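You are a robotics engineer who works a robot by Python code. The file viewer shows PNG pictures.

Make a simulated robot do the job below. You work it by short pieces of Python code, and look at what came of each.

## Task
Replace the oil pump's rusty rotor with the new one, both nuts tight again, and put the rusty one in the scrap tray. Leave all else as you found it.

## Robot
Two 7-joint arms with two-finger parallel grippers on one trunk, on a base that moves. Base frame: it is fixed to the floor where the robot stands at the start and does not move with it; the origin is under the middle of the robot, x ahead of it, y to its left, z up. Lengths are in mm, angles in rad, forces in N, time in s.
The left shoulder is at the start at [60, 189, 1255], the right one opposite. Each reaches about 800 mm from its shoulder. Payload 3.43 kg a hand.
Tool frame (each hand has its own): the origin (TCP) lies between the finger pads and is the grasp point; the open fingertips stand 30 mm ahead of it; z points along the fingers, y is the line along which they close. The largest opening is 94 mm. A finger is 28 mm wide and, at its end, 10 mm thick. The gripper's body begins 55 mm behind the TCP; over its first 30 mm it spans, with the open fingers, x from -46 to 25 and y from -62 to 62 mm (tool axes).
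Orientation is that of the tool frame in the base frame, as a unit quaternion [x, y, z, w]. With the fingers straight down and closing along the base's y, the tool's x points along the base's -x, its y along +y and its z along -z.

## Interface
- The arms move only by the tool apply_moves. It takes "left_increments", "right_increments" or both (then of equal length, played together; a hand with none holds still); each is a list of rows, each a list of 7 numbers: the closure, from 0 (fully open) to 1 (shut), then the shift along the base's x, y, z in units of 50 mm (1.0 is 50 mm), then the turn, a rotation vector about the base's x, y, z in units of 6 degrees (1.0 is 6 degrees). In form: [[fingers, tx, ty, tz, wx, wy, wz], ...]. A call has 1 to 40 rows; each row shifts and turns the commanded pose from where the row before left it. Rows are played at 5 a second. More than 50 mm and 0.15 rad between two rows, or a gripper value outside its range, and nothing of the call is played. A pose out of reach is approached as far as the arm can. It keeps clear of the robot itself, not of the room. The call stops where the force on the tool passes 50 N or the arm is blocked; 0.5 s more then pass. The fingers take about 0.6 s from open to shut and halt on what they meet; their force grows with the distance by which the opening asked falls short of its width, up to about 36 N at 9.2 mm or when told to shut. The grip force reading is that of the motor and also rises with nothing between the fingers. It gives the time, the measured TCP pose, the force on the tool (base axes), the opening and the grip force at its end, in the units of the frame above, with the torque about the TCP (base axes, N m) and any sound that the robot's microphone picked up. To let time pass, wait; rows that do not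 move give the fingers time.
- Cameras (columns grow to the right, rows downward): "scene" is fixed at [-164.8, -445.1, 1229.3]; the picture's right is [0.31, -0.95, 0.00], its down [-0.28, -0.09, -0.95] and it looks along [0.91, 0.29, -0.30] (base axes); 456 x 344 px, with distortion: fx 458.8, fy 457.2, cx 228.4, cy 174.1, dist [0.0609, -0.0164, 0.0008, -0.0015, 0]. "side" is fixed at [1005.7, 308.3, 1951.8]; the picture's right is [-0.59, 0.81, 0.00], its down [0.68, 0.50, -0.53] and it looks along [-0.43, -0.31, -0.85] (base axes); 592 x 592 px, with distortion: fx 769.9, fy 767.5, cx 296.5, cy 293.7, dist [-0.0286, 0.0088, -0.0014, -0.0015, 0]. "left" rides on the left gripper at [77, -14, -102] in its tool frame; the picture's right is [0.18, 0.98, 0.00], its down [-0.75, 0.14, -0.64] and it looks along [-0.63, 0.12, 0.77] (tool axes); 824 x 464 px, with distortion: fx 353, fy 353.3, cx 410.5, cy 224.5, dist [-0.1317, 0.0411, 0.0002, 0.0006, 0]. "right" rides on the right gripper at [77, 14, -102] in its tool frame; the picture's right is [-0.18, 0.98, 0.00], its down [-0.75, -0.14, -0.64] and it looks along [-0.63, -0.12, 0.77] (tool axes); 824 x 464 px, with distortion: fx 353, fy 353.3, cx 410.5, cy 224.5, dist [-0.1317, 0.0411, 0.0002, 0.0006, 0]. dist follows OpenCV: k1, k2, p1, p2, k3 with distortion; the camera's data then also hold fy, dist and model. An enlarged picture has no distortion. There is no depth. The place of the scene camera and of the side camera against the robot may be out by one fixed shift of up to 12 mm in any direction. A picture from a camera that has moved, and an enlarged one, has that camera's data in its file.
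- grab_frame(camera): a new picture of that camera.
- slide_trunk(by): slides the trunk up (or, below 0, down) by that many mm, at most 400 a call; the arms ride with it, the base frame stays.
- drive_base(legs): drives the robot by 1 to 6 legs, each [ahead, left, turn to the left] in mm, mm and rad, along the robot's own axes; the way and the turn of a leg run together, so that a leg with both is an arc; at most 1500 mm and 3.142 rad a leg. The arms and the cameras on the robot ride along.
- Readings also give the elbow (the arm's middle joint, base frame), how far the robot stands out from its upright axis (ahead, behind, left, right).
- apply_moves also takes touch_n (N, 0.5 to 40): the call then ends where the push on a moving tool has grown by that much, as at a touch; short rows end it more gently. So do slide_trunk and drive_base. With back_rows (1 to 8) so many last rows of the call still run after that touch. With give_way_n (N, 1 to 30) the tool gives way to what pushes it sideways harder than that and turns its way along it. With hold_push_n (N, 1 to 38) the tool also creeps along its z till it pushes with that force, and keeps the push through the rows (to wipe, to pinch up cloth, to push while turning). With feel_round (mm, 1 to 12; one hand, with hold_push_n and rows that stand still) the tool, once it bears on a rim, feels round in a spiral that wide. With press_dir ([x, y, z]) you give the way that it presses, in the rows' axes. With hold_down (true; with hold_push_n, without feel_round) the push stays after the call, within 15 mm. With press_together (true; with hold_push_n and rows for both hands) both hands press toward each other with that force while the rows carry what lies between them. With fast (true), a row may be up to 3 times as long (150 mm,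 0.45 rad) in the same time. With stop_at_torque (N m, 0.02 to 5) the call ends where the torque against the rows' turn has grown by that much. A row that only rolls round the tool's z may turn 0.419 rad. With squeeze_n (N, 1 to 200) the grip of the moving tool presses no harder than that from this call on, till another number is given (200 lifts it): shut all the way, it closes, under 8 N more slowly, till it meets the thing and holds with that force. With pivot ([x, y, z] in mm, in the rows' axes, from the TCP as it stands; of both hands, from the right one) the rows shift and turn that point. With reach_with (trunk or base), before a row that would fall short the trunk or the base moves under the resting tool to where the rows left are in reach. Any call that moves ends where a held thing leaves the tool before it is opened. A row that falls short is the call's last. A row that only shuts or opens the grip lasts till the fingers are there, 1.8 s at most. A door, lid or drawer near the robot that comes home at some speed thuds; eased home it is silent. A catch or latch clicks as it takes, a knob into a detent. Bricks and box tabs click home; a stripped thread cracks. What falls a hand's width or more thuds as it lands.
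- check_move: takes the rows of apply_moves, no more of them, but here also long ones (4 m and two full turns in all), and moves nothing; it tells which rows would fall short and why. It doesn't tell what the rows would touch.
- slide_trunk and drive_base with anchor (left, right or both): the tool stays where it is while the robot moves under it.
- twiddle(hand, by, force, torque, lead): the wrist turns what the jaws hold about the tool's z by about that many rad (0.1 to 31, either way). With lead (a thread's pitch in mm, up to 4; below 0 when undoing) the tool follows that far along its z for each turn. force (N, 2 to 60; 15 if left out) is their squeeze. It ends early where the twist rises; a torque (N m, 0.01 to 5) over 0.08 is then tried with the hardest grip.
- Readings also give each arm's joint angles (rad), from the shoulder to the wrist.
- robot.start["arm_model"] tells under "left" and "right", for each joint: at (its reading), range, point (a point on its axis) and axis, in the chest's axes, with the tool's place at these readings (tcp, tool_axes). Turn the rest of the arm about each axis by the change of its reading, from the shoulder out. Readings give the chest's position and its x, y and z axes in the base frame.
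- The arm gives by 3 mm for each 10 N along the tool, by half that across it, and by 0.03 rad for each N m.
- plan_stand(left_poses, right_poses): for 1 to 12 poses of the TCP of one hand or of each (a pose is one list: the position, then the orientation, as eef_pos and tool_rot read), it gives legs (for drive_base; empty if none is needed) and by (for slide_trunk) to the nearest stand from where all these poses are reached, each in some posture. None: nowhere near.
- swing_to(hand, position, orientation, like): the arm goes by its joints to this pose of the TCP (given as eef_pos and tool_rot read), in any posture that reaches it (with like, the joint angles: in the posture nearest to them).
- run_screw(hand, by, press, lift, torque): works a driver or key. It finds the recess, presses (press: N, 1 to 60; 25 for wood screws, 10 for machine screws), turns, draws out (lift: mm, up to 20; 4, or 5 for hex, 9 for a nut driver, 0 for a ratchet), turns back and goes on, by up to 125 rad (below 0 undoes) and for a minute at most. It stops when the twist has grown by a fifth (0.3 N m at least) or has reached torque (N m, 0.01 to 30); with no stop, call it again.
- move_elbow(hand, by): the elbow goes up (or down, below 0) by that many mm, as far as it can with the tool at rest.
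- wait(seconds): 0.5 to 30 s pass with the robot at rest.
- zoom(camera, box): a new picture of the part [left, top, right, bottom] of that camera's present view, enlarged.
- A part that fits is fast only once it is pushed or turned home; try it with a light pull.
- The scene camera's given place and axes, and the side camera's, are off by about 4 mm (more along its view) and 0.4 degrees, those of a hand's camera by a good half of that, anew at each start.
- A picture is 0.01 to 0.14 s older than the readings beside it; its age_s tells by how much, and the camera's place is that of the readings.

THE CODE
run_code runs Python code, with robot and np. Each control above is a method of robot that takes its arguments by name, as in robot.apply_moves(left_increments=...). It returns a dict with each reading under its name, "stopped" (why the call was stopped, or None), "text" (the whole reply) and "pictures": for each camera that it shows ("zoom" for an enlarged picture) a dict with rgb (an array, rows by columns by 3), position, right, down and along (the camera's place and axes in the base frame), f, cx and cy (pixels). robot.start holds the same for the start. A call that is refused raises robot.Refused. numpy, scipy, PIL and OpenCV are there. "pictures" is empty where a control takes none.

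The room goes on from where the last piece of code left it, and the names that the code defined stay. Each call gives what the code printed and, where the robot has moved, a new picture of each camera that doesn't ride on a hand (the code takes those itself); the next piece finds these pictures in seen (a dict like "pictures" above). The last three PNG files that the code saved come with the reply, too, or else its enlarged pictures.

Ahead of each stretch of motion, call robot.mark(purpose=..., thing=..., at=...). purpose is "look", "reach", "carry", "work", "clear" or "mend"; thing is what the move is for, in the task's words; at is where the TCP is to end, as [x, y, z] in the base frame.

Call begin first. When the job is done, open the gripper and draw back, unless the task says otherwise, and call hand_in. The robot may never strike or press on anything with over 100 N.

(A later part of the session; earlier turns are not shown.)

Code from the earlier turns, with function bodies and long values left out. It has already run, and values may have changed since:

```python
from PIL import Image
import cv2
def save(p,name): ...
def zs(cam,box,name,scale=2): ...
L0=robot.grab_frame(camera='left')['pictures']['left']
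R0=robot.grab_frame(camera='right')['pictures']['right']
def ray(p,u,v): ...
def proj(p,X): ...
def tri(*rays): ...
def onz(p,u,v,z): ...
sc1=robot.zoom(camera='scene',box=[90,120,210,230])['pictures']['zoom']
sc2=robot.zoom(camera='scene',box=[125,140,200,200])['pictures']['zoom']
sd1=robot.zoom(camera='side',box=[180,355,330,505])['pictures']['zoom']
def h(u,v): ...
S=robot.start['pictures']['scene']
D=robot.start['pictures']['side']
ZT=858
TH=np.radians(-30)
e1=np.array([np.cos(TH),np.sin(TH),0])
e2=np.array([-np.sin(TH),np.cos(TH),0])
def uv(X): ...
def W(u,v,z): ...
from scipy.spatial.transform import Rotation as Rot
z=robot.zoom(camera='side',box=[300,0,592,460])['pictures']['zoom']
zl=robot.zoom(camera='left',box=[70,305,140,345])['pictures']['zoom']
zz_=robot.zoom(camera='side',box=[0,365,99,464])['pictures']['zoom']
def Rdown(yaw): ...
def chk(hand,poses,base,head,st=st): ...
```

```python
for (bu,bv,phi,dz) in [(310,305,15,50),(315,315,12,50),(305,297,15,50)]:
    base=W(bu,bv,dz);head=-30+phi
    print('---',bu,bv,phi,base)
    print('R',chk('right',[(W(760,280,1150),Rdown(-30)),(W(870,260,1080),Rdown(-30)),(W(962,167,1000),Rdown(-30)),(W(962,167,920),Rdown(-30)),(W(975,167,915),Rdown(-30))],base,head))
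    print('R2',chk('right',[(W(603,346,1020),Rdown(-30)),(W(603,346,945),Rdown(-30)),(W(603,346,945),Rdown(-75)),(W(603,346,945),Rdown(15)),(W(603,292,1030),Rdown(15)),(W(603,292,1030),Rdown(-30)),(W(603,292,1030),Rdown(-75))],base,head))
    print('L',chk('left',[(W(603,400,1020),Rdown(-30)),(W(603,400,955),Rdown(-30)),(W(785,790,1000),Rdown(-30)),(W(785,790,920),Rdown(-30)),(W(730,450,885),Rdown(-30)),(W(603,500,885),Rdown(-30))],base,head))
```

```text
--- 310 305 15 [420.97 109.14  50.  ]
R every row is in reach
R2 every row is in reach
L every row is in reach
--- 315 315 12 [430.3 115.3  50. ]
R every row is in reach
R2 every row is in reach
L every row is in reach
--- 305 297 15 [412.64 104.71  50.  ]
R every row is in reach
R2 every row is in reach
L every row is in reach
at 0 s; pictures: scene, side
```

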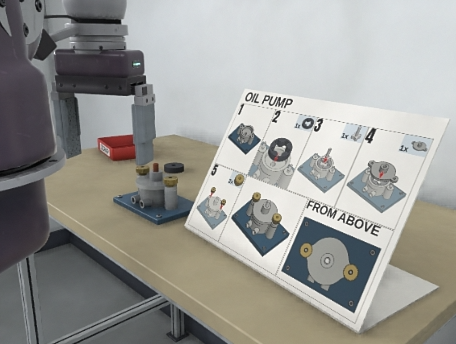

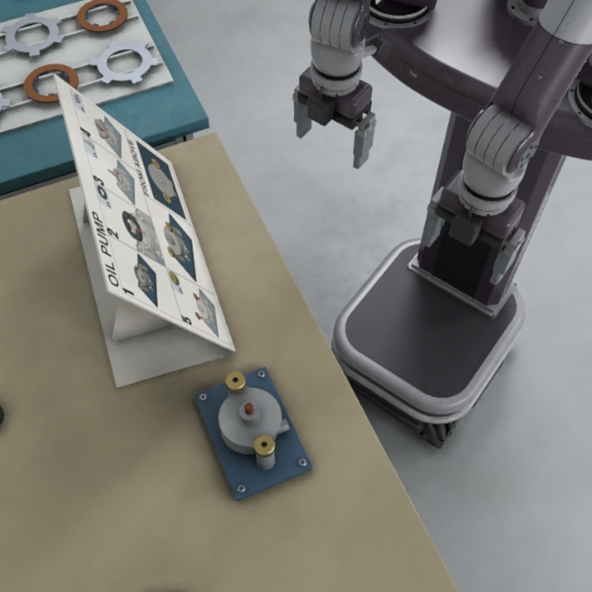

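```python
ref_sc=robot.zoom(camera='scene',box=[120,152,196,210])['pictures']['zoom']
ref_sd=robot.zoom(camera='side',box=[200,366,299,465])['pictures']['zoom']
def show(r,hands=('left','right')):
    print('t',r['t'],'stopped',r['stopped'])
    for hd in hands:
        R=Rot.from_quat(r[hd+'_tool_rot']); e=(R*Rot.from_quat([0,1,0,0]).inv()).as_euler('zyx',degrees=True)
        print(hd,np.array(r[hd+'_eef_pos']),'uv',uv(r[hd+'_eef_pos']),'yaw/tilt',e,'F',r[hd+'_ft_force'],'T',r[hd+'_wrist_torque'],'open',r[hd+'_opening'],'gf',r[hd+'_grasp_force'])
    for l in r['text'].split('\n'):
        if not l.startswith(('left_','right_','t:','chest axes','stands out','trunk travel')): print('  ',l)
th=np.radians(-16)
tgt=np.array([423,113,0.])
al=Rot.from_euler('z',-th/2).apply(tgt)/np.sinc(th/2/np.pi)
endL=tgt+Rot.from_euler('z',th).apply([390.8,139.6,1162])
robot.mark(purpose='reach',thing='oil pump',at=[float(x) for x in endL])
r=robot.slide_trunk(by=50); show(r)
r=robot.drive_base(legs=[[float(al[0]),float(al[1]),float(th)]]); show(r); cur=r
L1=robot.grab_frame(camera='left')['pictures']['left']; save(L1,'a.png')
R1=robot.grab_frame(camera='right')['pictures']['right']; save(R1,'b.png')
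```

```text
t 1.2 stopped None
left [ 389.9  139.5 1162.1] uv [ 267.91  315.76 1162.1 ] yaw/tilt [ 0.    0.11 -0.11] F [-0.4, 0.0, -0.5] T [0.01, 0.0, -0.04] open 93.9 gf 0.0
right [ 327.3 -125.9 1156.3] uv [ 346.4    54.62 1156.3 ] yaw/tilt [ 0.    0.23 -0.  ] F [-0.5, -0.3, 0.1] T [0.03, -0.01, 0.0] open 94.0 gf 0.1
   robot x, y, heading: [1.1, -2.4, 0.002]
   chest position: [2.4, 0.5, 1303.5]
t 4.5 stopped None
left [ 837.3  138.9 1162.7] uv [ 655.67  538.94 1162.7 ] yaw/tilt [-16.33   0.11   0.02] F [-0.4, 0.8, 0.8] T [0.04, -0.05, 0.02] open 93.9 gf 0.0
right [ 702.3  -99.  1157.3] uv [ 657.71  265.41 1157.3 ] yaw/tilt [-16.21   0.11   0.02] F [-0.6, 1.0, -0.7] T [0.01, -0.04, -0.01] open 94.0 gf 0.0
   robot x, y, heading: [423.7, 113.7, -0.282]
   chest position: [426.7, 113.4, 1303.1]
at 5 s; pictures: scene, side, a.png, b.png
```

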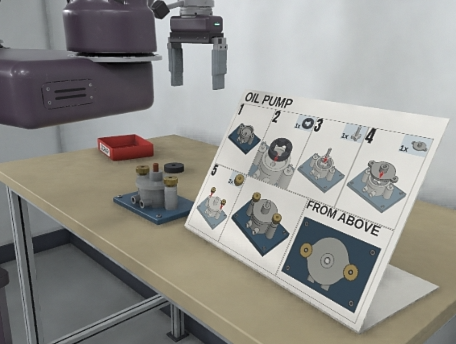

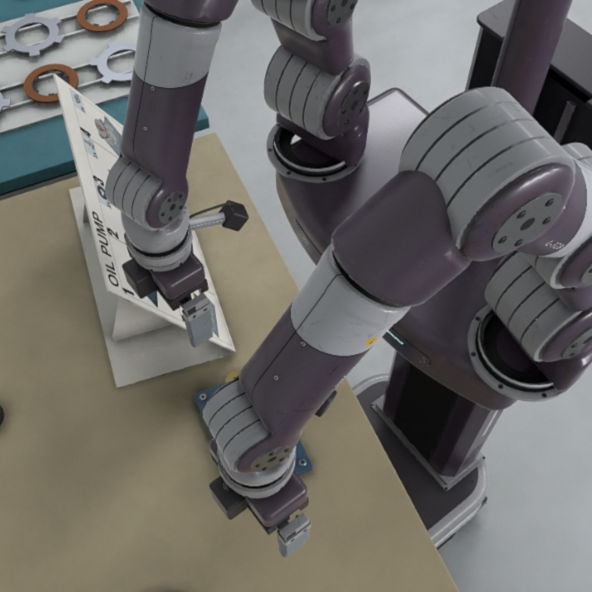

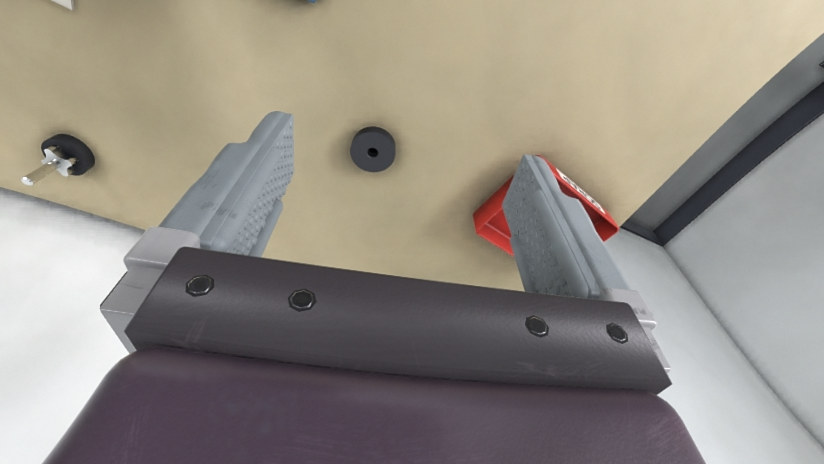

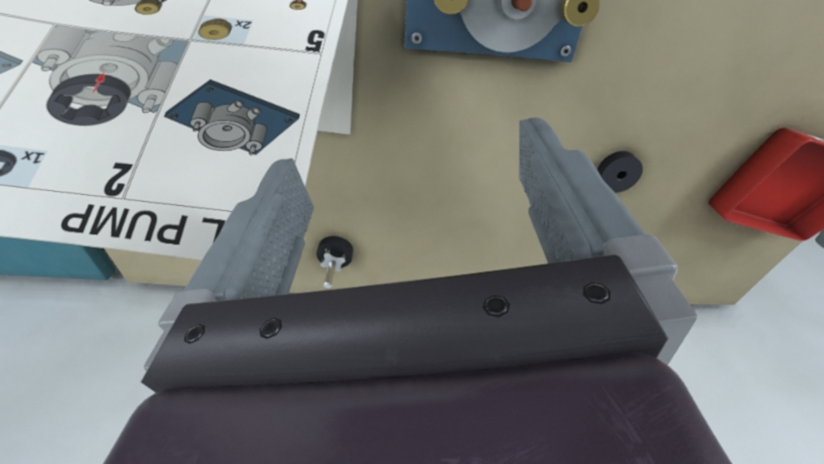

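```python
zl1=zs('left',[0,120,137,197],'a.png',1)
zr1=zs('right',[265,222,402,299],'b.png',1)
zr2=zs('right',[395,0,615,100],'c.png',1)
```

```text
at 5 s; pictures: a.png, b.png, c.png
```

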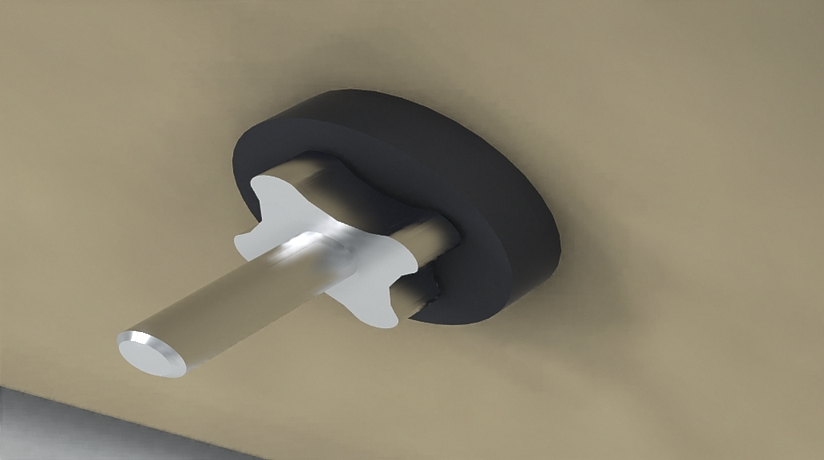

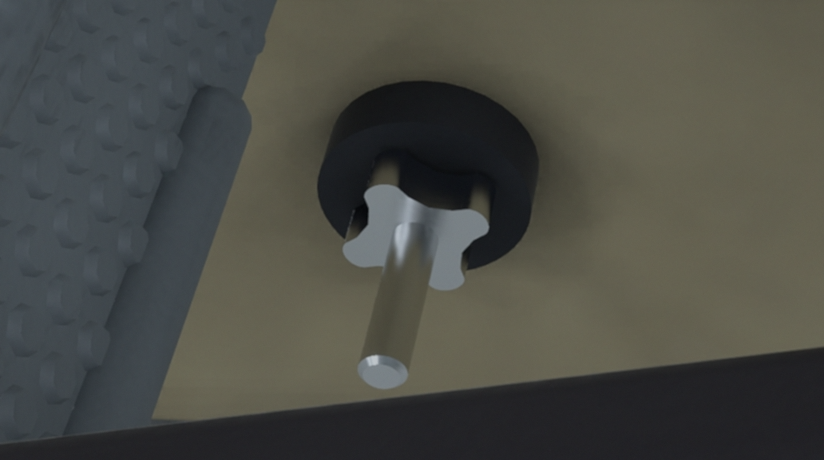

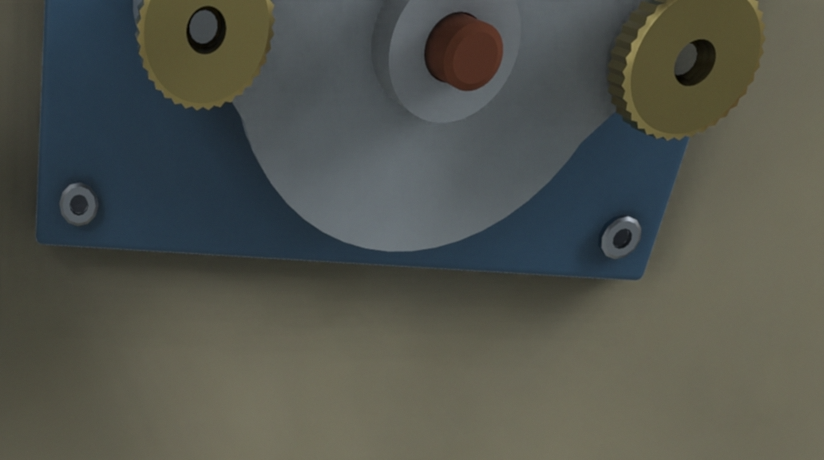

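```python
X,e=tri(ray(zl1,148,358),ray(zr1,382,376));print('shaft top',X,uv(X),e)
lob=[]
for a,b in [((256,177),(378,186)),((416,267),(488,222)),((392,326),(452,289)),((235,243),(344,253))]:
    X,e=tri(ray(zl1,*a),ray(zr1,*b));print('lobe',X,e);lob.append(X)
lob=np.array(lob);c=lob.mean(0);print(c,[(round(np.degrees(np.arctan2(*(l-c)[1::-1])),1),round(np.linalg.norm(l-c),1)) for l in lob])
for n,a,b,c_ in [('nutA',h(226,310),(332,352),(695,62)),('nutB',h(546,434),(219,97),(206,30)),('shaft',h(377,271),(271,201),(474,56))]:
    print(n,tri(ray(sc2,*a),ray(sd1,*b),ray(zr2,*c_)),tri(ray(sc2,*a),ray(zr2,*c_)))
print('stand hole',tri(ray(L1,372.5,152),ray(R1,621,175),ray(sc2,*h(587,291))),tri(ray(L1,372.5,152),ray(R1,621,175)))
zt=zs('scene',[88,120,164,177],'a.png',2)
zt2=zs('right',[690,110,824,250],'b.png',1)
print('tray top corners',[uv(onz(R1,u,v,895)) for u,v in [(724,215),(803,239),(810,138)]],[uv(onz(L1,u,v,895)) for u,v in [(477,232),(617,229)]])
```

```text
shaft top [ 919.16 -339.65  938.44] [965.84 165.43 938.44] [1.96, 1.96]
lobe [ 897.65 -335.04  896.23] [1.65, 1.65]
lobe [ 923.71 -320.54  892.85] [1.22, 1.22]
lobe [ 940.09 -342.76  891.34] [2.58, 2.58]
lobe [ 914.07 -357.67  894.28] [2.44, 2.44]
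[ 918.88 -339.    893.67] [(np.float64(169.4), np.float64(21.7)), (np.float64(75.3), np.float64(19.1)), (np.float64(-10.0), np.float64(21.7)), (np.float64(-104.4), np.float64(19.3))]
nutA (array([725.14,  45.35, 938.92]), [2.54, 2.86, 4.07]) (array([729.86,  47.98, 935.04]), [1.65, 1.65])
nutB (array([671.34, -48.53, 938.61]), [2.5, 2.9, 3.89]) (array([674.66, -47.17, 935.76]), [2.07, 2.07])
shaft (array([698.36,  -1.66, 957.91]), [2.21, 2.58, 3.56]) (array([701.9 ,  -0.02, 954.99]), [1.69, 1.69])
stand hole (array([966.28,  79.13, 872.9 ]), [2.54, 4.7, 2.72]) (array([964.65,  77.9 , 876.93]), [3.38, 3.38])
tray top corners [array([842.56, 725.96, 895.  ]), array([880.45, 889.57, 895.  ]), array([720.8 , 756.58, 895.  ])] [array([839.57, 724.35, 895.  ]), array([750.3 , 909.11, 895.  ])]
at 5 s; pictures: a.png, b.png
```

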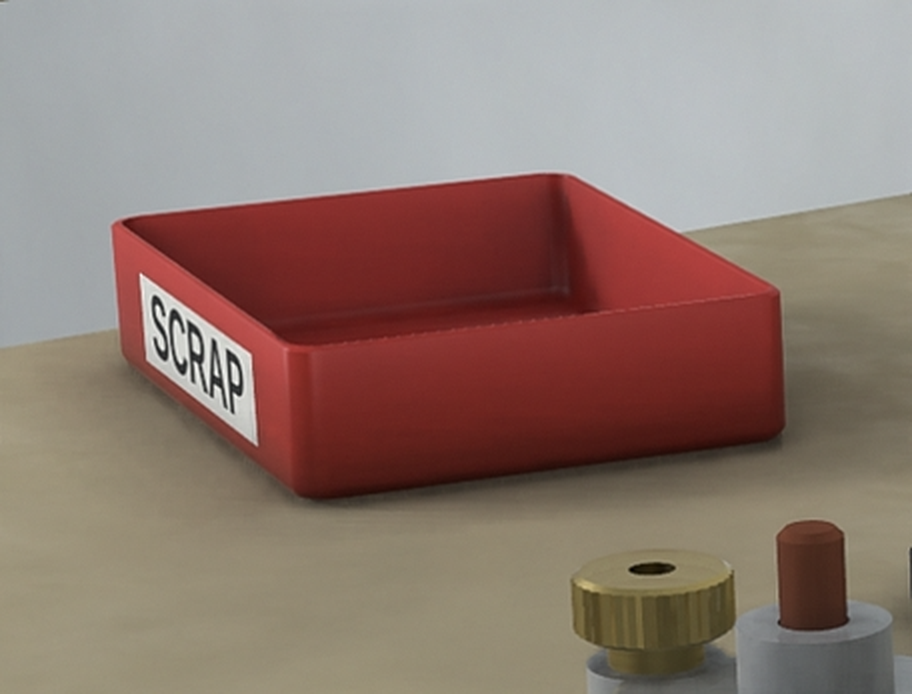

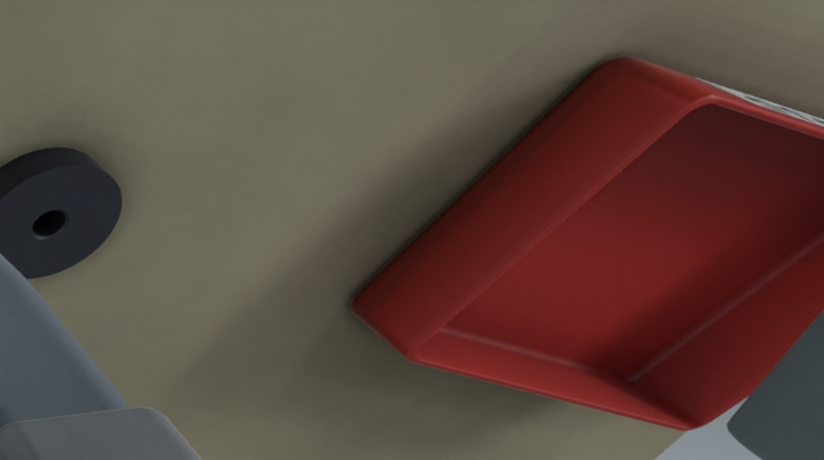

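```python
def pose(r,hd): return np.array(r[hd+'_eef_pos'],float),Rot.from_quat(r[hd+'_tool_rot'])
def zat(cam,X,name=None,w=137,scale=1,pic=None):
    """zoom round the projection of base point X"""
    if pic is None:
        pic={'scene':S,'side':D}.get(cam) or robot.grab_frame(camera=cam)['pictures'][cam]
    Hh,Ww=pic['rgb'].shape[:2]
    u,v=proj(pic,X); hh=w*Hh/Ww
    l=int(np.clip(u-w/2,0,Ww-w)); t=int(np.clip(v-hh/2,0,Hh-hh))
    z=robot.zoom(camera=cam,box=[l,t,int(l+w),int(t+hh)])['pictures']['zoom']
    if name:
        im=Image.fromarray(z['rgb'])
        if scale!=1: im=im.resize((int(im.width*scale),int(im.height*scale)),Image.LANCZOS)
        im.save(name)
    return z
def draw(p,polys,name,scale=1,gain=1.0):
    im=np.clip(p['rgb'].astype(float)*gain,0,255).astype(np.uint8)
    if scale!=1: im=cv2.resize(im,None,fx=scale,fy=scale,interpolation=cv2.INTER_CUBIC)
    im=np.ascontiguousarray(im)
    cols=[(255,0,0),(0,255,0),(0,128,255),(255,0,255),(255,255,0),(0,255,255)]
    for i,P in enumerate(polys):
        q=(np.atleast_2d(proj(p,P))+.5)*scale-.5
        if len(q)==1: cv2.circle(im,tuple(np.round(q[0]*16).astype(int)),40,cols[i%6],1,cv2.LINE_AA,4)
        else: cv2.polylines(im,[np.round(q*16).astype(np.int32)],False,cols[i%6],1,cv2.LINE_AA,4)
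    Image.fromarray(im).save(name)
def circ(c,r,n=60):
    a=np.linspace(0,2*np.pi,n+1); return np.array(c)+r*np.stack([np.cos(a),np.sin(a),0*a],1)
def fing(r,hd,s):
    p,R=pose(r,hd);o=r[hd+'_opening']/2
    return p+R.apply([[-14,s*o,-10],[-14,s*o,30],[14,s*o,30],[14,s*o,-10]])
cal={}
for hd in ('right','left'):
    p,R=pose(cur,hd)
    for s,nm in ((-1,'a.png'),(1,'b.png')):
        z=zat(hd,p+R.apply([0,s*47,22]),w=180); cal[hd,s,94]=(z,cur)
        draw(z,[fing(cur,hd,s)],nm,1.5)
```

```text
at 5 s; pictures: a.png, b.png
```

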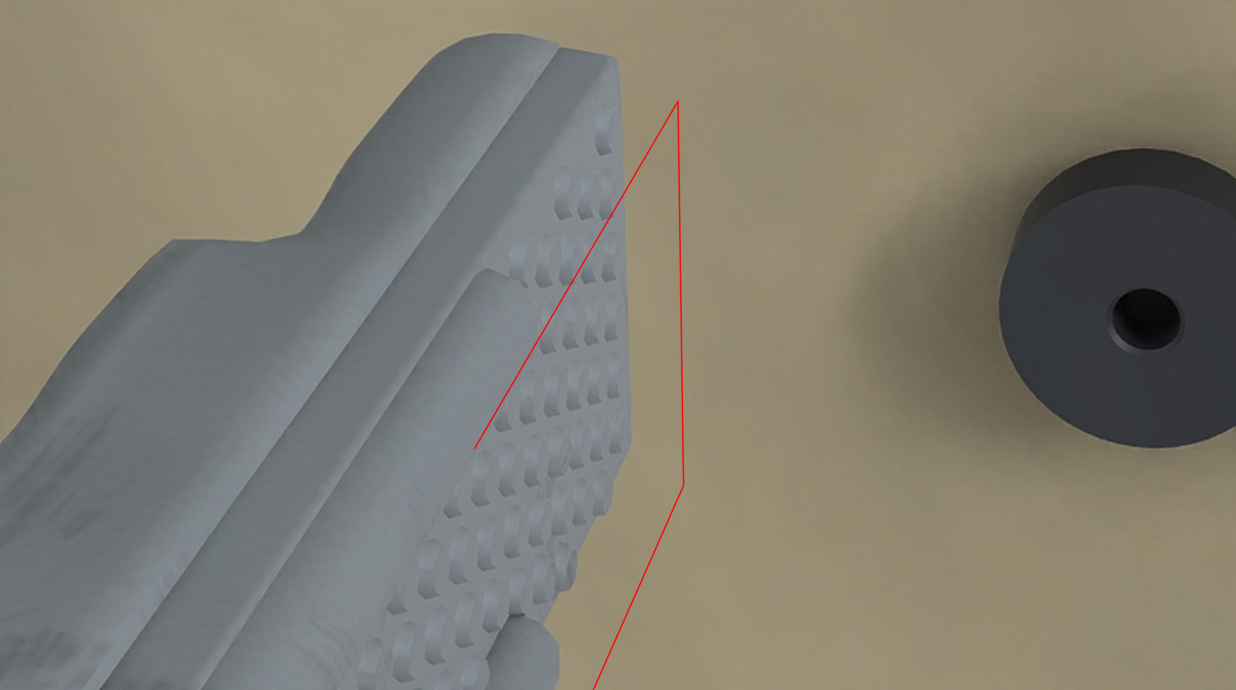

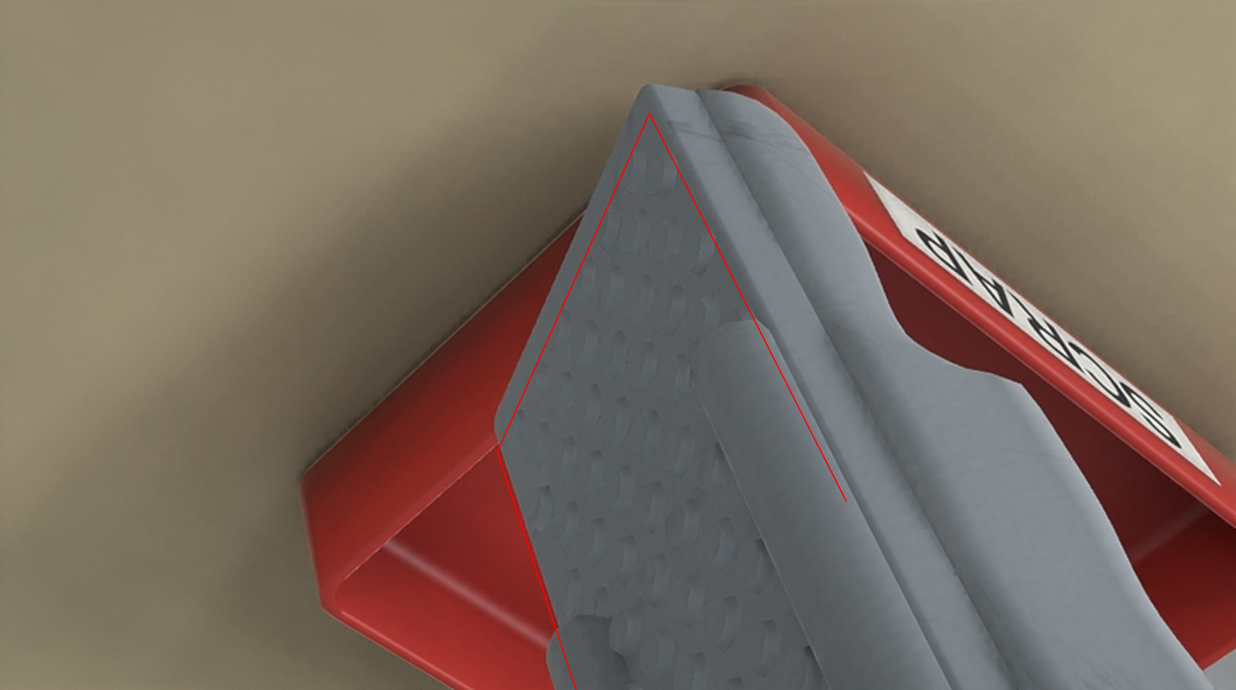

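```python
def un(u,v,s=1.5): return ((u+.5)/s-.5,(v+.5)/s-.5)
fobs={'left':[],'right':[]}   # (pic, reading, side, xsign, pixel)
def addf(hd,s,key,near,far,sc=1.5):
    z,r=cal[hd,s,key]
    if near: fobs[hd].append((z,r,s,1,un(*near,sc)))
    if far: fobs[hd].append((z,r,s,-1,un(*far,sc)))
addf('left',-1,94,(617,55),(631,447));addf('left',1,94,(647,80),(493,421))
for s,nm in ((-1,'a.png'),(1,'b.png')): draw(cal['right',s,94][0],[fing(cur,'right',s)],nm,1.5,1.5)
from scipy.interpolate import PchipInterpolator
def clo(o): return float(np.clip(1-o/94.,0,1))
def path(hd,wps,Rt=None,op=None,n=None,step=35,r=None,rot_span=(0,1),op_at=0.0,c0=None,p0=None):
    """smooth rows through waypoints; op = opening asked"""
    r=r or cur; p,R=pose(r,hd)
    if p0 is not None: p=np.array(p0,float)
    P=np.vstack([p]+[np.array(w,float) for w in wps]); d=np.r_[0,np.cumsum(np.maximum(np.linalg.norm(np.diff(P,axis=0),axis=1),1e-3))]
    rv=np.zeros(3) if Rt is None else (Rt*R.inv()).as_rotvec()
    if n is None: n=int(max(2,np.ceil(1.5*d[-1]/step),np.ceil(1.5*np.linalg.norm(rv)/0.135/(rot_span[1]-rot_span[0]))))
    t=np.linspace(0,1,n+1); s=3*t**2-2*t**3
    Q=PchipInterpolator(d,P)(s*d[-1]); a=np.clip((s-rot_span[0])/(rot_span[1]-rot_span[0]),0,1)
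    rows=[]
    for i in range(n):
        c=clo(op) if (s[i+1]>=op_at or c0 is None) else c0
        rows.append([float(x) for x in [c,*((Q[i+1]-Q[i])/50),*(np.degrees(rv)*(a[i+1]-a[i])/6)]])
    return rows
def mv(**k):
    global cur
    cur=robot.apply_moves(**k); show(cur,[hd for hd in('left','right') if hd+'_increments' in k]); return cur
YL=-73
nutA=np.array([728.,47,937]); newR=np.array([919.,-339.5,938])
rl=path('left',[W(625,460,1085),nutA+[0,0,75]],Rdown(YL),44,n=16)
rr=path('right',[W(800,264,1145),W(905,215,1085),newR+[0,0,75]],Rdown(-16),40,n=16)
print(robot.check_move(left_increments=rl,right_increments=rr)['text'])
print(np.abs(np.array(rl))[:,1:].max(0),np.abs(np.array(rr))[:,1:].max(0))
print(np.array([uv(x) for x in pose(cur,'right')[0]+np.cumsum(np.array(rr)[:,1:4]*50,0)]))
```

```text
every row is in reach
[0.21 0.17 0.28 0.   0.   0.88] [0.49 0.54 0.39 0.   0.   0.  ]
[[ 662.38  266.16 1157.29]
 [ 675.48  268.01 1157.1 ]
 [ 695.56  270.12 1156.39]
 [ 720.93  271.45 1154.81]
 [ 749.76  270.98 1152.09]
 [ 780.03  267.86 1148.19]
 [ 809.92  261.39 1142.77]
 [ 840.4   250.43 1130.4 ]
 [ 869.82  236.27 1112.36]
 [ 895.69  221.13 1092.75]
 [ 916.69  206.89 1074.44]
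 [ 934.19  193.93 1056.13]
 [ 947.92  182.62 1039.23]
 [ 957.73  173.6  1025.45]
 [ 963.62  167.63 1016.29]
 [ 965.63  165.48 1013.  ]]
at 5 s; pictures: scene, side, a.png, b.png
```

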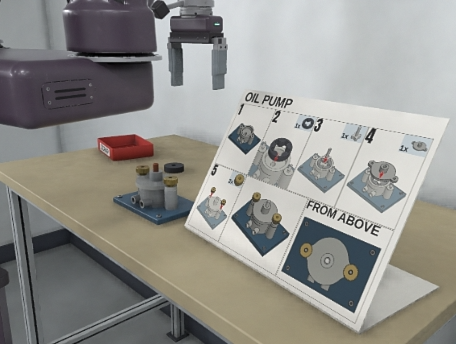

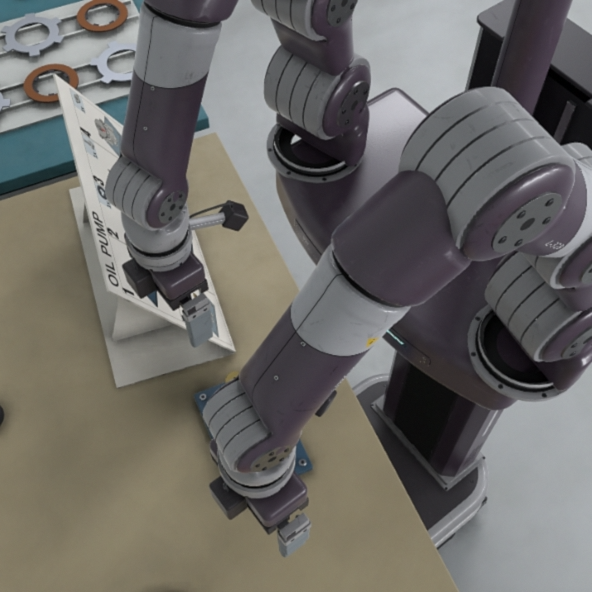

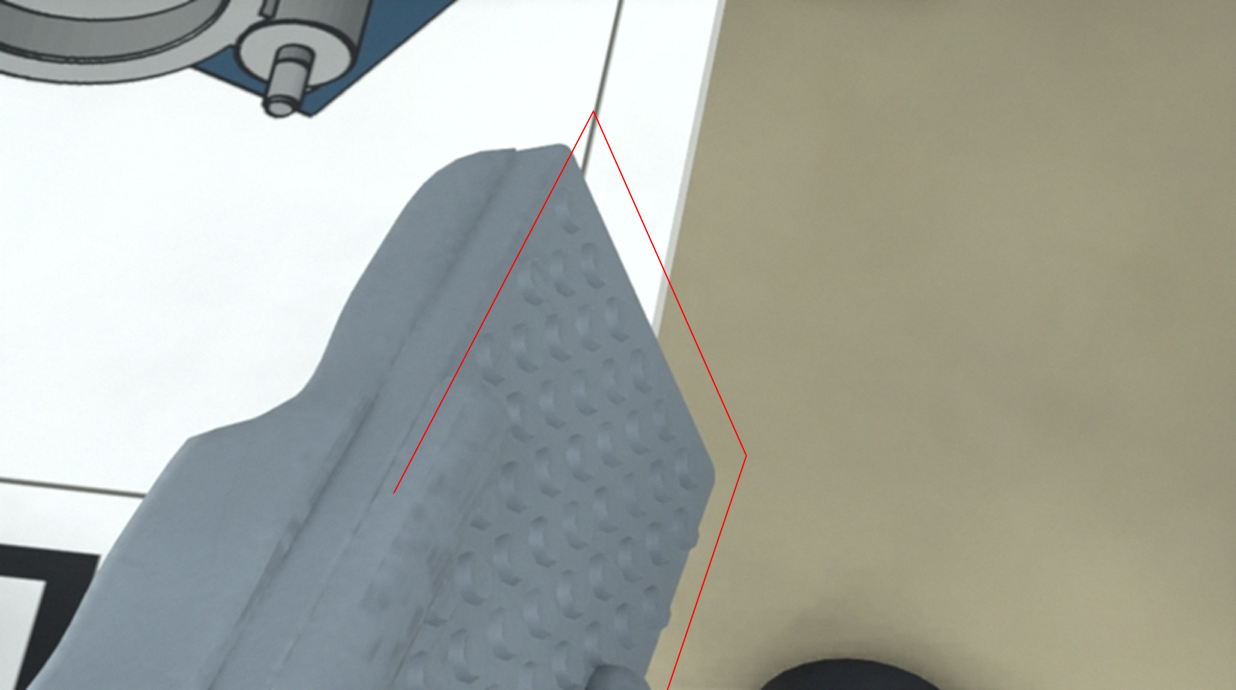

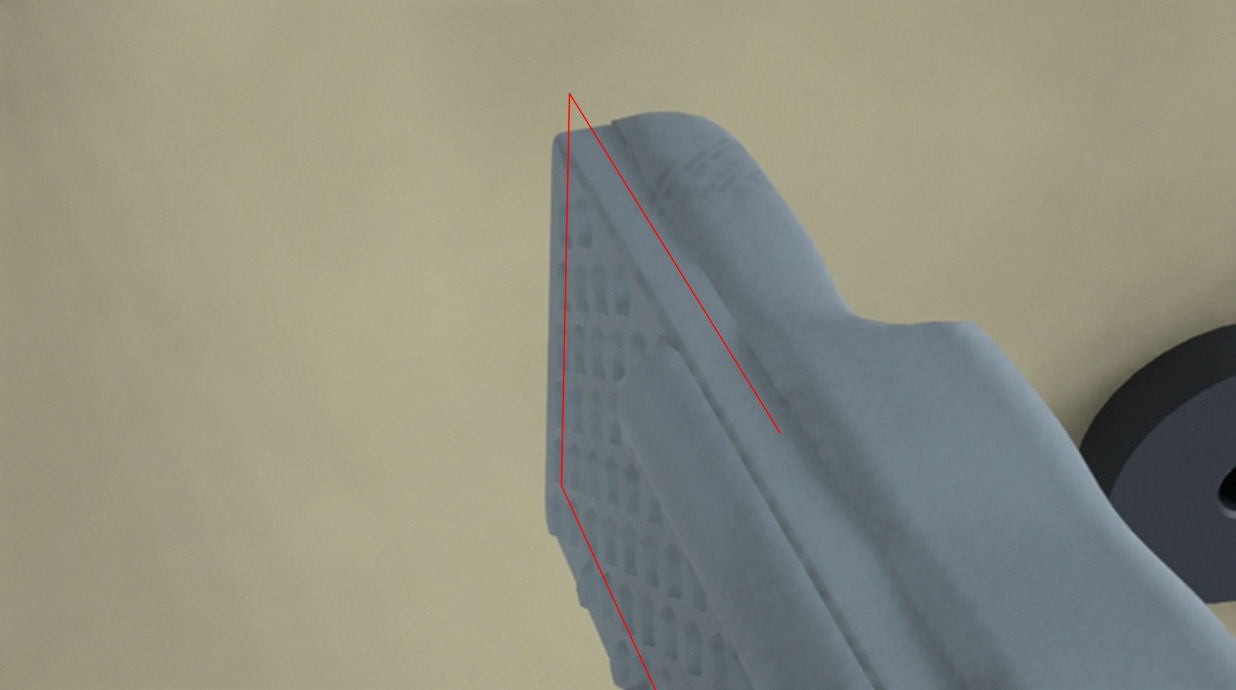

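```python
addf('right',-1,94,(567,140),(716,473));addf('right',1,94,(553,133),(545,527))
def fl(x): return [round(float(v),1) for v in x]
robot.mark(purpose='reach',thing='new rotor',at=fl(newR+[0,0,75]))
mv(right_increments=path('right',[W(800,264,1145),W(905,215,1085),newR+[0,0,75]],Rdown(-16),40,n=14))
robot.mark(purpose='reach',thing='first nut',at=fl(nutA+[0,0,18]))
mv(left_increments=path('left',[W(625,460,1085),nutA+[0,0,65]],Rdown(YL),44,n=13))
show(cur); print(cur['right_elbow'],cur['left_elbow'],cur['left_joint angles'],cur['right_joint angles'])
L2=robot.grab_frame(camera='left')['pictures']['left']; save(L2,'a.png')
g=robot.grab_frame(camera='right'); R2=g['pictures']['right']; save(R2,'b.png'); print(g['text'])
```

```text
t 8.5 stopped None
right [ 918.6 -339.4 1012.6] uv [ 965.23  165.37 1012.6 ] yaw/tilt [-16.21   0.11   0.02] F [0.0, 0.4, -0.3] T [0.0, 0.01, -0.03] open 40.3 gf 0.1
   right joints allow a turn about the tool's z of: [3.142, -2.793]
   robot x, y, heading: [423.6, 113.7, -0.282]
   chest position: [426.8, 112.3, 1303.4]
t 12.2 stopped None
left [ 728.3   47.9 1001.2] uv [ 606.78  405.63 1001.2 ] yaw/tilt [-72.85   0.09   0.07] F [0.7, 0.5, -0.1] T [-0.01, 0.01, 0.02] open 44.3 gf 0.0
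   left joints allow a turn about the tool's z of: [5.411, -6.109]
   robot x, y, heading: [423.6, 113.7, -0.282]
   chest position: [427.1, 111.3, 1303.8]
t 12.2 stopped None
left [ 728.3   47.9 1001.2] uv [ 606.78  405.63 1001.2 ] yaw/tilt [-72.85   0.09   0.07] F [0.7, 0.5, -0.1] T [-0.01, 0.01, 0.02] open 44.3 gf 0.0
right [ 918.4 -339.8 1012.5] uv [ 965.26  164.92 1012.5 ] yaw/tilt [-16.21   0.23   0.03] F [0.4, 0.0, -0.2] T [0.02, 0.03, 0.02] open 40.3 gf 0.0
   left joints allow a turn about the tool's z of: [5.411, -6.109]
   robot x, y, heading: [423.6, 113.7, -0.282]
   chest position: [427.1, 111.3, 1303.8]
[708.3, -229.8, 1361.2] [688.5, 92.8, 1475.6] [-0.593, 0.545, 0.593, 1.92, -0.003, 0.084, -0.393] [0.197, 1.285, 0.012, 0.935, 0.0, 0.911, -0.197]
taken
at 12 s; pictures: scene, side, a.png, b.png
```

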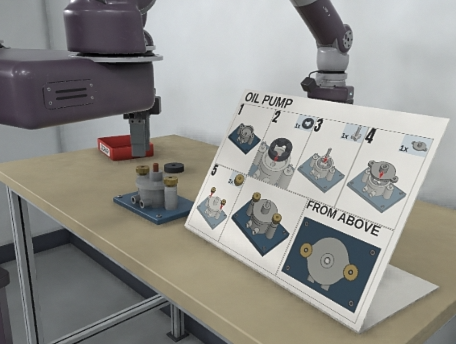

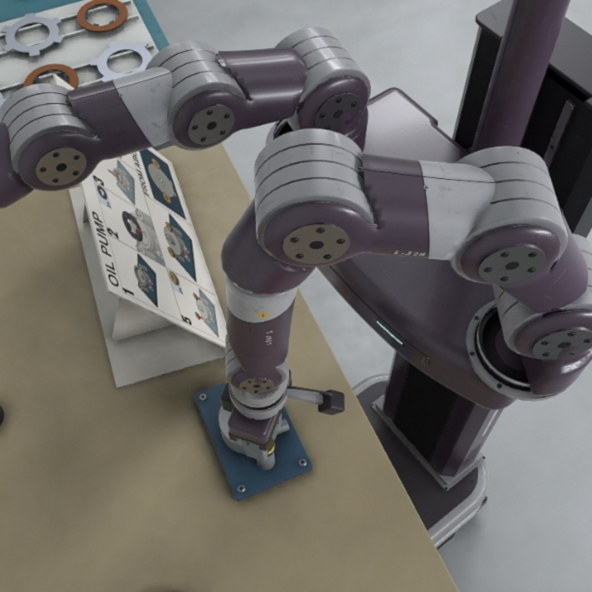

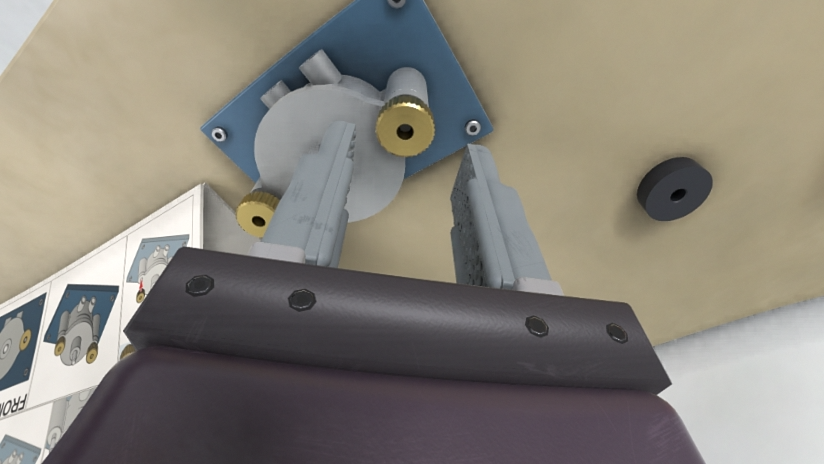

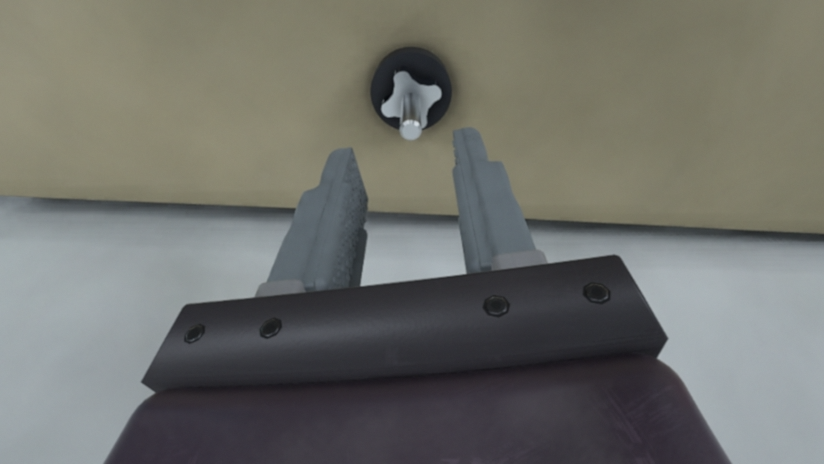

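```python
st2=cur
zA=zat('left',nutA,w=180); draw(zA,[fing(cur,'left',-1),fing(cur,'left',1),circ(nutA,14)],'a.png',1.5)
cal['left',-1,44]=cal['left',1,44]=(zA,cur)
zsA=zat('scene',nutA+[0,0,15],w=76); draw(zsA,[fing(cur,'left',-1),fing(cur,'left',1),circ(nutA,14)],'b.png',2.5)
zN=zat('right',newR,w=180); draw(zN,[fing(cur,'right',-1),fing(cur,'right',1),circ(newR,6)],'c.png',1.5,1.4)
cal['right',-1,40]=cal['right',1,40]=(zN,cur)
```

```text
at 12 s; pictures: a.png, b.png, c.png
```

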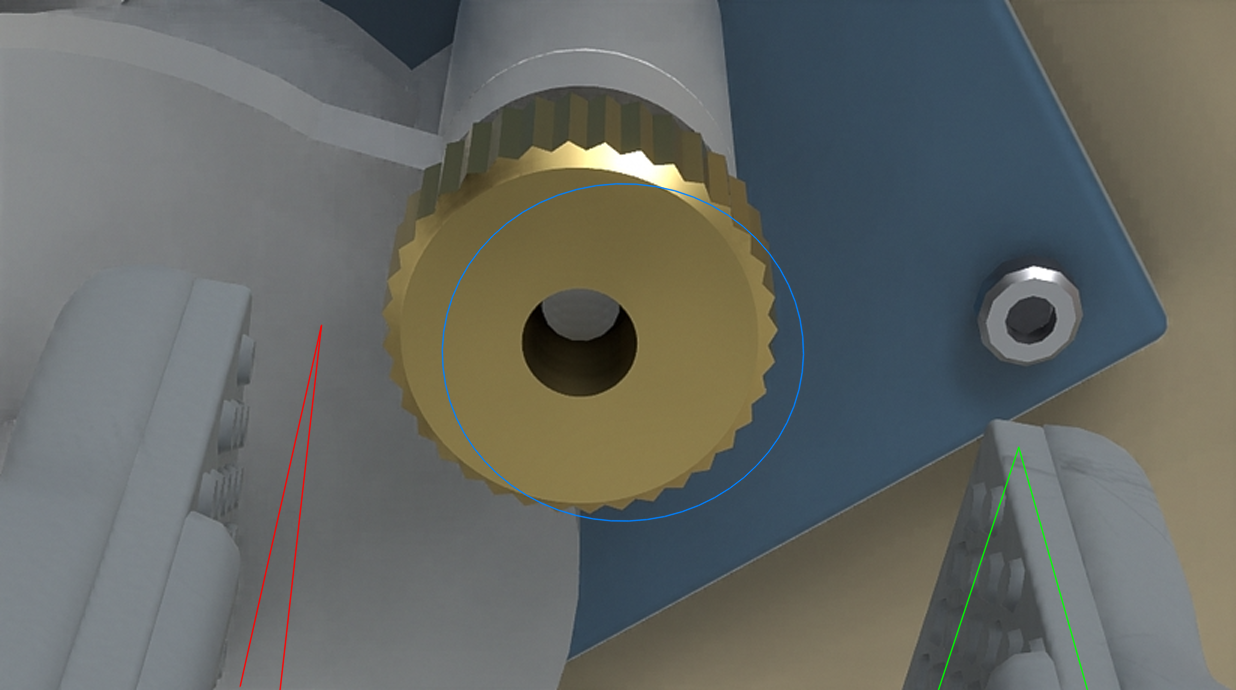

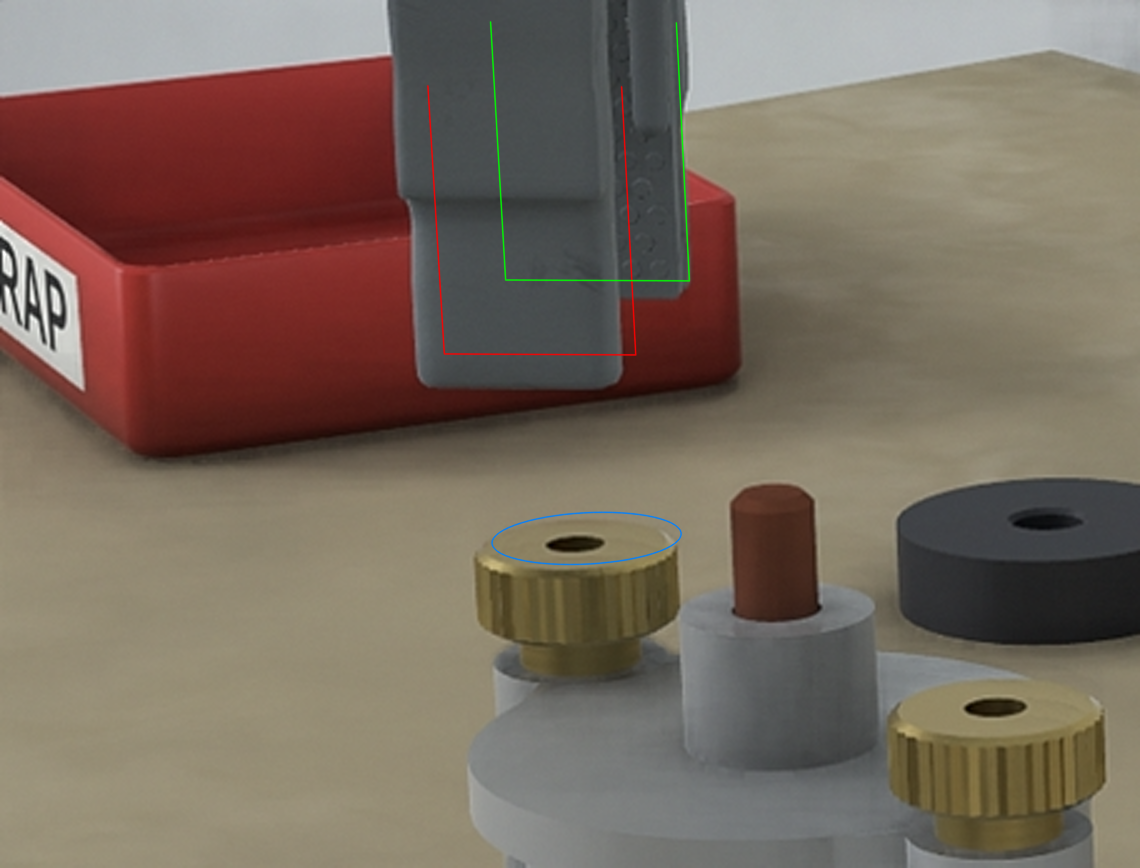

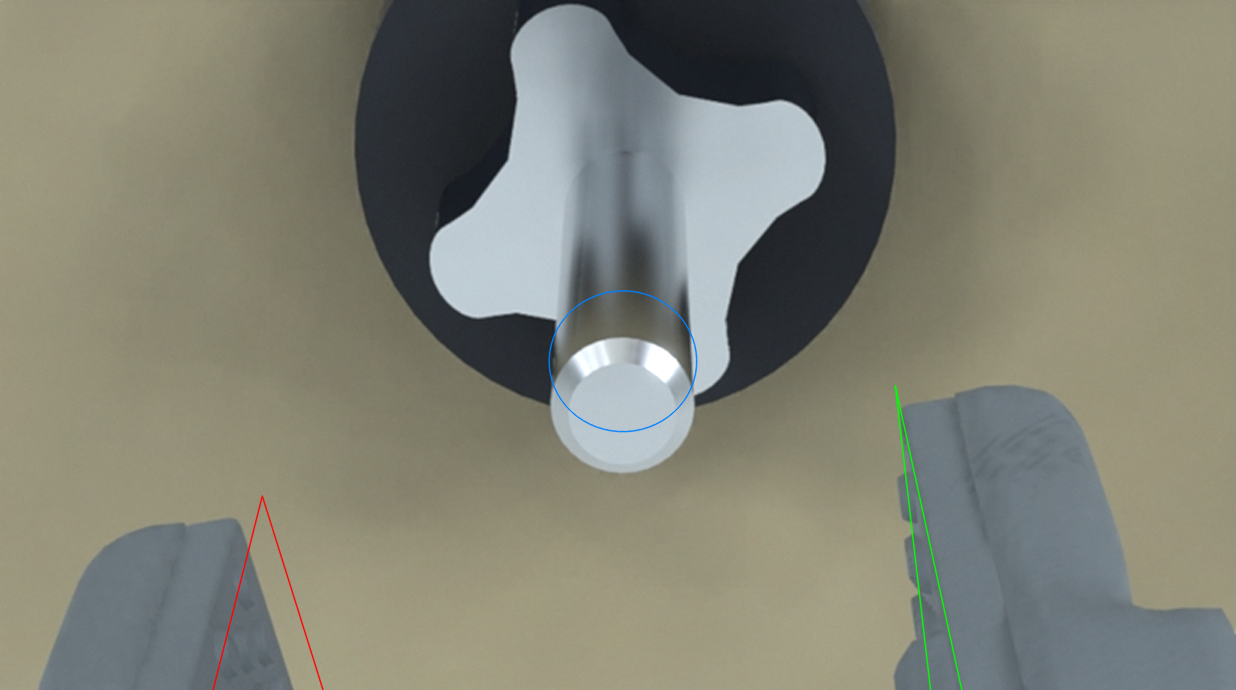

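```python
from scipy.optimize import least_squares
addf('left',-1,44,(251,286),None);addf('left',1,44,(991,418),None)
addf('right',-1,40,(237,516),None);addf('right',1,40,(902,405),None)
OBS=[]  # (cam,pic,landmark,pixel,sigma in native px)
def ob(cam,p,name,px,s=0.3): OBS.append((cam,p,name,px,s))
for n,a,b,c_ in [('nutA',h(226,310),(332,352),(695,62)),('nutB',h(546,434),(219,97),(206,30)),('shaft',h(377,271),(271,201),(474,56))]:
    ob('scene',sc2,n,a);ob('side',sd1,n,b);ob('right',zr2,n,c_)
ob('scene',sc1,'s1',(133,239));ob('side',sd1,'s1',(483,422));ob('scene',sc1,'s2',(255,300));ob('side',sd1,'s2',(321,74))
ob('side',sd1,'s3',(92,164));ob('side',sd1,'s4',(241,525));ob('right',zr2,'s3',(79,205));ob('right',zr2,'s4',(623,238))
ob('left',zA,'s4',un(1031,319));ob('left',zA,'nutA',un(579.5,342),0.15);ob('left',L2,'s2',(218.5,134.5),0.7);ob('left',L2,'nutB',(257.5,221),0.7)
ob('left',zl1,'new',(148,358));ob('right',zr1,'new',(382,376));ob('right',zN,'new',un(622.5,413),0.15)
ob('left',L1,'stand',(372.5,152),.7);ob('right',R1,'stand',(621,175),.7);ob('scene',sc2,'stand',h(587,291));ob('left',L2,'stand',(677.5,194.5),.7)
ob('left',cal['left',-1,94][0],'stand',un(1146,319));ob('right',zt2,'stand',(49.5,223))
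TOBS=[] # fixed cam seeing a finger corner: (cam,pic,reading,hand,side,xsign,pixel)
TOBS.append(('scene',zsA,st2,'left',1,-1,un(680,298,2.5)))
FN={'left':353,'right':353,'scene':458,'side':769}
CAMS=['left','right','scene','side']
def Mx(p): return np.array([p['right'],p['down'],p['along']],float).T
def corr(p,c,dp=None):
    M=Mx(p); M2=M@Rot.from_rotvec(np.radians(c[3:6])).as_matrix(); q=dict(p)
    q['position']=np.array(p['position'])+M@c[:3]
    if dp is not None:
        q['position']=q['position']+dp[:3]; M2=Rot.from_rotvec(np.radians(dp[3:])).as_matrix()@M2
    q['right'],q['down'],q['along']=M2.T; return q
def cdir(p,px): o,d=ray(p,*px); d=Mx(p).T@d; return d[:2]/d[2]
def res1(q,X,xy): c=Mx(q).T@(X-q['position']); return c[:2]/c[2]-xy
EXTRA=[]
def BA(verbose=True):
    global CC,LM,FP
    names=sorted({o[2] for o in OBS}); X0={n:tri(*[ray(o[1],*o[3]) for o in OBS if o[2]==n])[0] for n in names}
    keys=sorted({(o[0],tuple(o[1]['position'])) for o in OBS if o[0] in('left','right')})
    xy=[cdir(o[1],o[3]) for o in OBS]; fxy={hd:[cdir(f[0],f[4]) for f in fobs[hd]] for hd in fobs}; txy=[cdir(t[1],t[6]) for t in TOBS]
    def unpack(x):
        C={c:x[6*i:6*i+6] for i,c in enumerate(CAMS)};F=x[24:27]
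        L={n:X0[n]+x[27+3*i:30+3*i] for i,n in enumerate(names)};k0=27+3*len(names)
        return C,F,L,{k:x[k0+6*i:k0+6*i+6] for i,k in enumerate(keys)}
    def fc(r,hd,s,xs,F):
        p,R=pose(r,hd);return p+R.apply([xs*(14+F[0]),s*(r[hd+'_opening']/2+F[1]),30+F[2]])
    def f(x):
        C,F,L,K=unpack(x);out=[]
        for o,m in zip(OBS,xy):
            out+=list(res1(corr(o[1],C[o[0]],K.get((o[0],tuple(o[1]['position'])))),L[o[2]],m)*FN[o[0]]/o[4])
        for hd in fobs:
            for (z,r,s,xs,px),m in zip(fobs[hd],fxy[hd]): out+=list(res1(corr(z,C[hd]),fc(r,hd,s,xs,F),m)*353/0.5)
        for (cam,z,r,hd,s,xs,px),m in zip(TOBS,txy): out+=list(res1(corr(z,C[cam]),fc(r,hd,s,xs,F),m)*FN[cam]/0.35)
        for c in CAMS: out+=list(C[c]/(np.array([1.5,1.5,2.5,.17,.17,.17]) if c in('left','right') else np.array([6,6,8,.3,.3,.3])))
        out+=list(F/np.array([.5,1.5,.5]))
        for k in K: out+=list(K[k]/np.array([.3,.3,.3,.04,.04,.04]))
        for e in EXTRA: out+=list(np.atleast_1d(e(L)))
        return np.array(out)
    s=least_squares(f,np.zeros(27+3*len(names)+6*len(keys)))
    CC,FP,LM,K=unpack(s.x); sd=np.sqrt(np.diag(np.linalg.inv(s.jac.T@s.jac)))
    if verbose:
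        print('chi2',2*s.cost,'dof',len(s.fun)-len(s.x),'FP',FP)
        for i,c in enumerate(CAMS): print(c,CC[c],sd[6*i:6*i+6])
        for i,n in enumerate(names): print(n,LM[n],sd[27+3*i:30+3*i])
        for i,o in enumerate(OBS):
            if np.abs(s.fun[2*i:2*i+2]).max()>2: print('big',o[0],o[2],s.fun[2*i:2*i+2])
EXTRA.append(lambda L:[(L['nutA'][2]-L['nutB'][2])/.2,(L['s1'][2]-L['s2'][2])/.1,(L['s1'][2]-L['s3'][2])/.1,(L['s1'][2]-L['s4'][2])/.1])
BA()
print(np.linalg.norm(LM['nutA']-LM['nutB']),(LM['nutA']+LM['nutB'])/2-LM['shaft'])
```

```text
chi2 140.39028359994046 dof 63 FP [0.04 1.15 0.05]
left [ 2.6   1.59  1.29 -0.15 -0.12 -0.06] [0.26 0.41 0.66 0.1  0.09 0.06]
right [ 1.25 -1.14 -1.94  0.13  0.04 -0.37] [0.28 0.4  0.66 0.09 0.09 0.07]
scene [ 1.5  -1.88  2.12  0.07 -0.04  0.04] [2.69 2.86 5.18 0.16 0.14 0.21]
side [-1.09  1.45 -5.61 -0.08  0.02 -0.04] [3.36 3.65 3.6  0.18 0.17 0.16]
new [ 921.7  -339.7   937.37] [0.63 0.46 1.24]
nutA [726.59  46.75 939.82] [0.32 0.32 0.76]
nutB [672.66 -47.64 939.85] [0.35 0.4  0.76]
s1 [696.68  91.72 875.12] [0.64 0.6  0.91]
s2 [619.14 -43.97 875.11] [0.55 0.6  0.91]
s3 [702.88 -92.24 875.12] [0.43 0.5  0.92]
s4 [780.3   43.89 875.13] [0.42 0.38 0.91]
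shaft [699.45  -0.52 958.68] [0.36 0.37 0.89]
stand [966.43  80.72 875.04] [0.77 0.46 1.1 ]
108.70380144484379 [  0.17   0.07 -18.85]
at 12 s; pictures: none, as the robot has not moved
```

```python
def C(cam,p): return corr(p,CC[cam])
for hd in fobs:
    for (z,r,s,xs,px) in fobs[hd]:
        p,R=pose(r,hd);o,d=ray(C(hd,z),*px);o=R.inv().apply(o-p);d=R.inv().apply(d);X=o+d*(30-o[2])/d[2]
        o0=R.inv().apply(np.array(z['position'])-p)
        print(hd,r[hd+'_opening'],s,xs,X-[0,s*r[hd+'_opening']/2,0],o0)
A=LM['nutA'];B=LM['nutB'];Sh=LM['shaft']
def at(X,z): return np.array([X[0],X[1],z],float)
draw(C('scene',ref_sc),[circ(at(B,938.8),15),circ(at(B,927.8),15),circ(at(B,920.8),9),circ(at(B,920.8),13),circ(at(B,912.8),13),circ(at(Sh,940.8),13.5),circ(at(Sh,920.8),13.5),circ(at(B,870.8),13),circ(at(Sh,957.2),6),circ(at(LM['stand'],859),28),circ(at(LM['stand'],875),28),circ(at(Sh,920.8),44)],'a.png',3)
```

```text
left 93.9 -1 1 [14.22 -0.94 30.  ] [  77.65  -14.9  -102.14]
left 93.9 -1 -1 [-13.7   -0.88  30.  ] [  77.65  -14.9  -102.14]
left 93.9 1 1 [14.21  1.65 30.  ] [  77.65  -14.9  -102.14]
left 93.9 1 -1 [-13.53   1.51  30.  ] [  77.65  -14.9  -102.14]
left 44.3 -1 1 [13.69 -1.78 30.  ] [  77.44  -15.83 -103.26]
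left 44.3 1 1 [13.59  0.42 30.  ] [  77.44  -15.83 -103.26]
right 94.0 -1 1 [13.81 -1.29 30.  ] [  75.17   13.89 -102.26]
right 94.0 -1 -1 [-13.74  -1.31  30.  ] [  75.17   13.89 -102.26]
right 94.0 1 1 [13.77  0.76 30.  ] [  75.17   13.89 -102.26]
right 94.0 1 -1 [-15.14   0.79  30.  ] [  75.17   13.89 -102.26]
right 40.3 -1 1 [14.62 -0.61 30.  ] [  76.47   14.38 -103.41]
right 40.3 1 1 [14.63  1.86 30.  ] [  76.47   14.38 -103.41]
at 12 s; pictures: a.png
```

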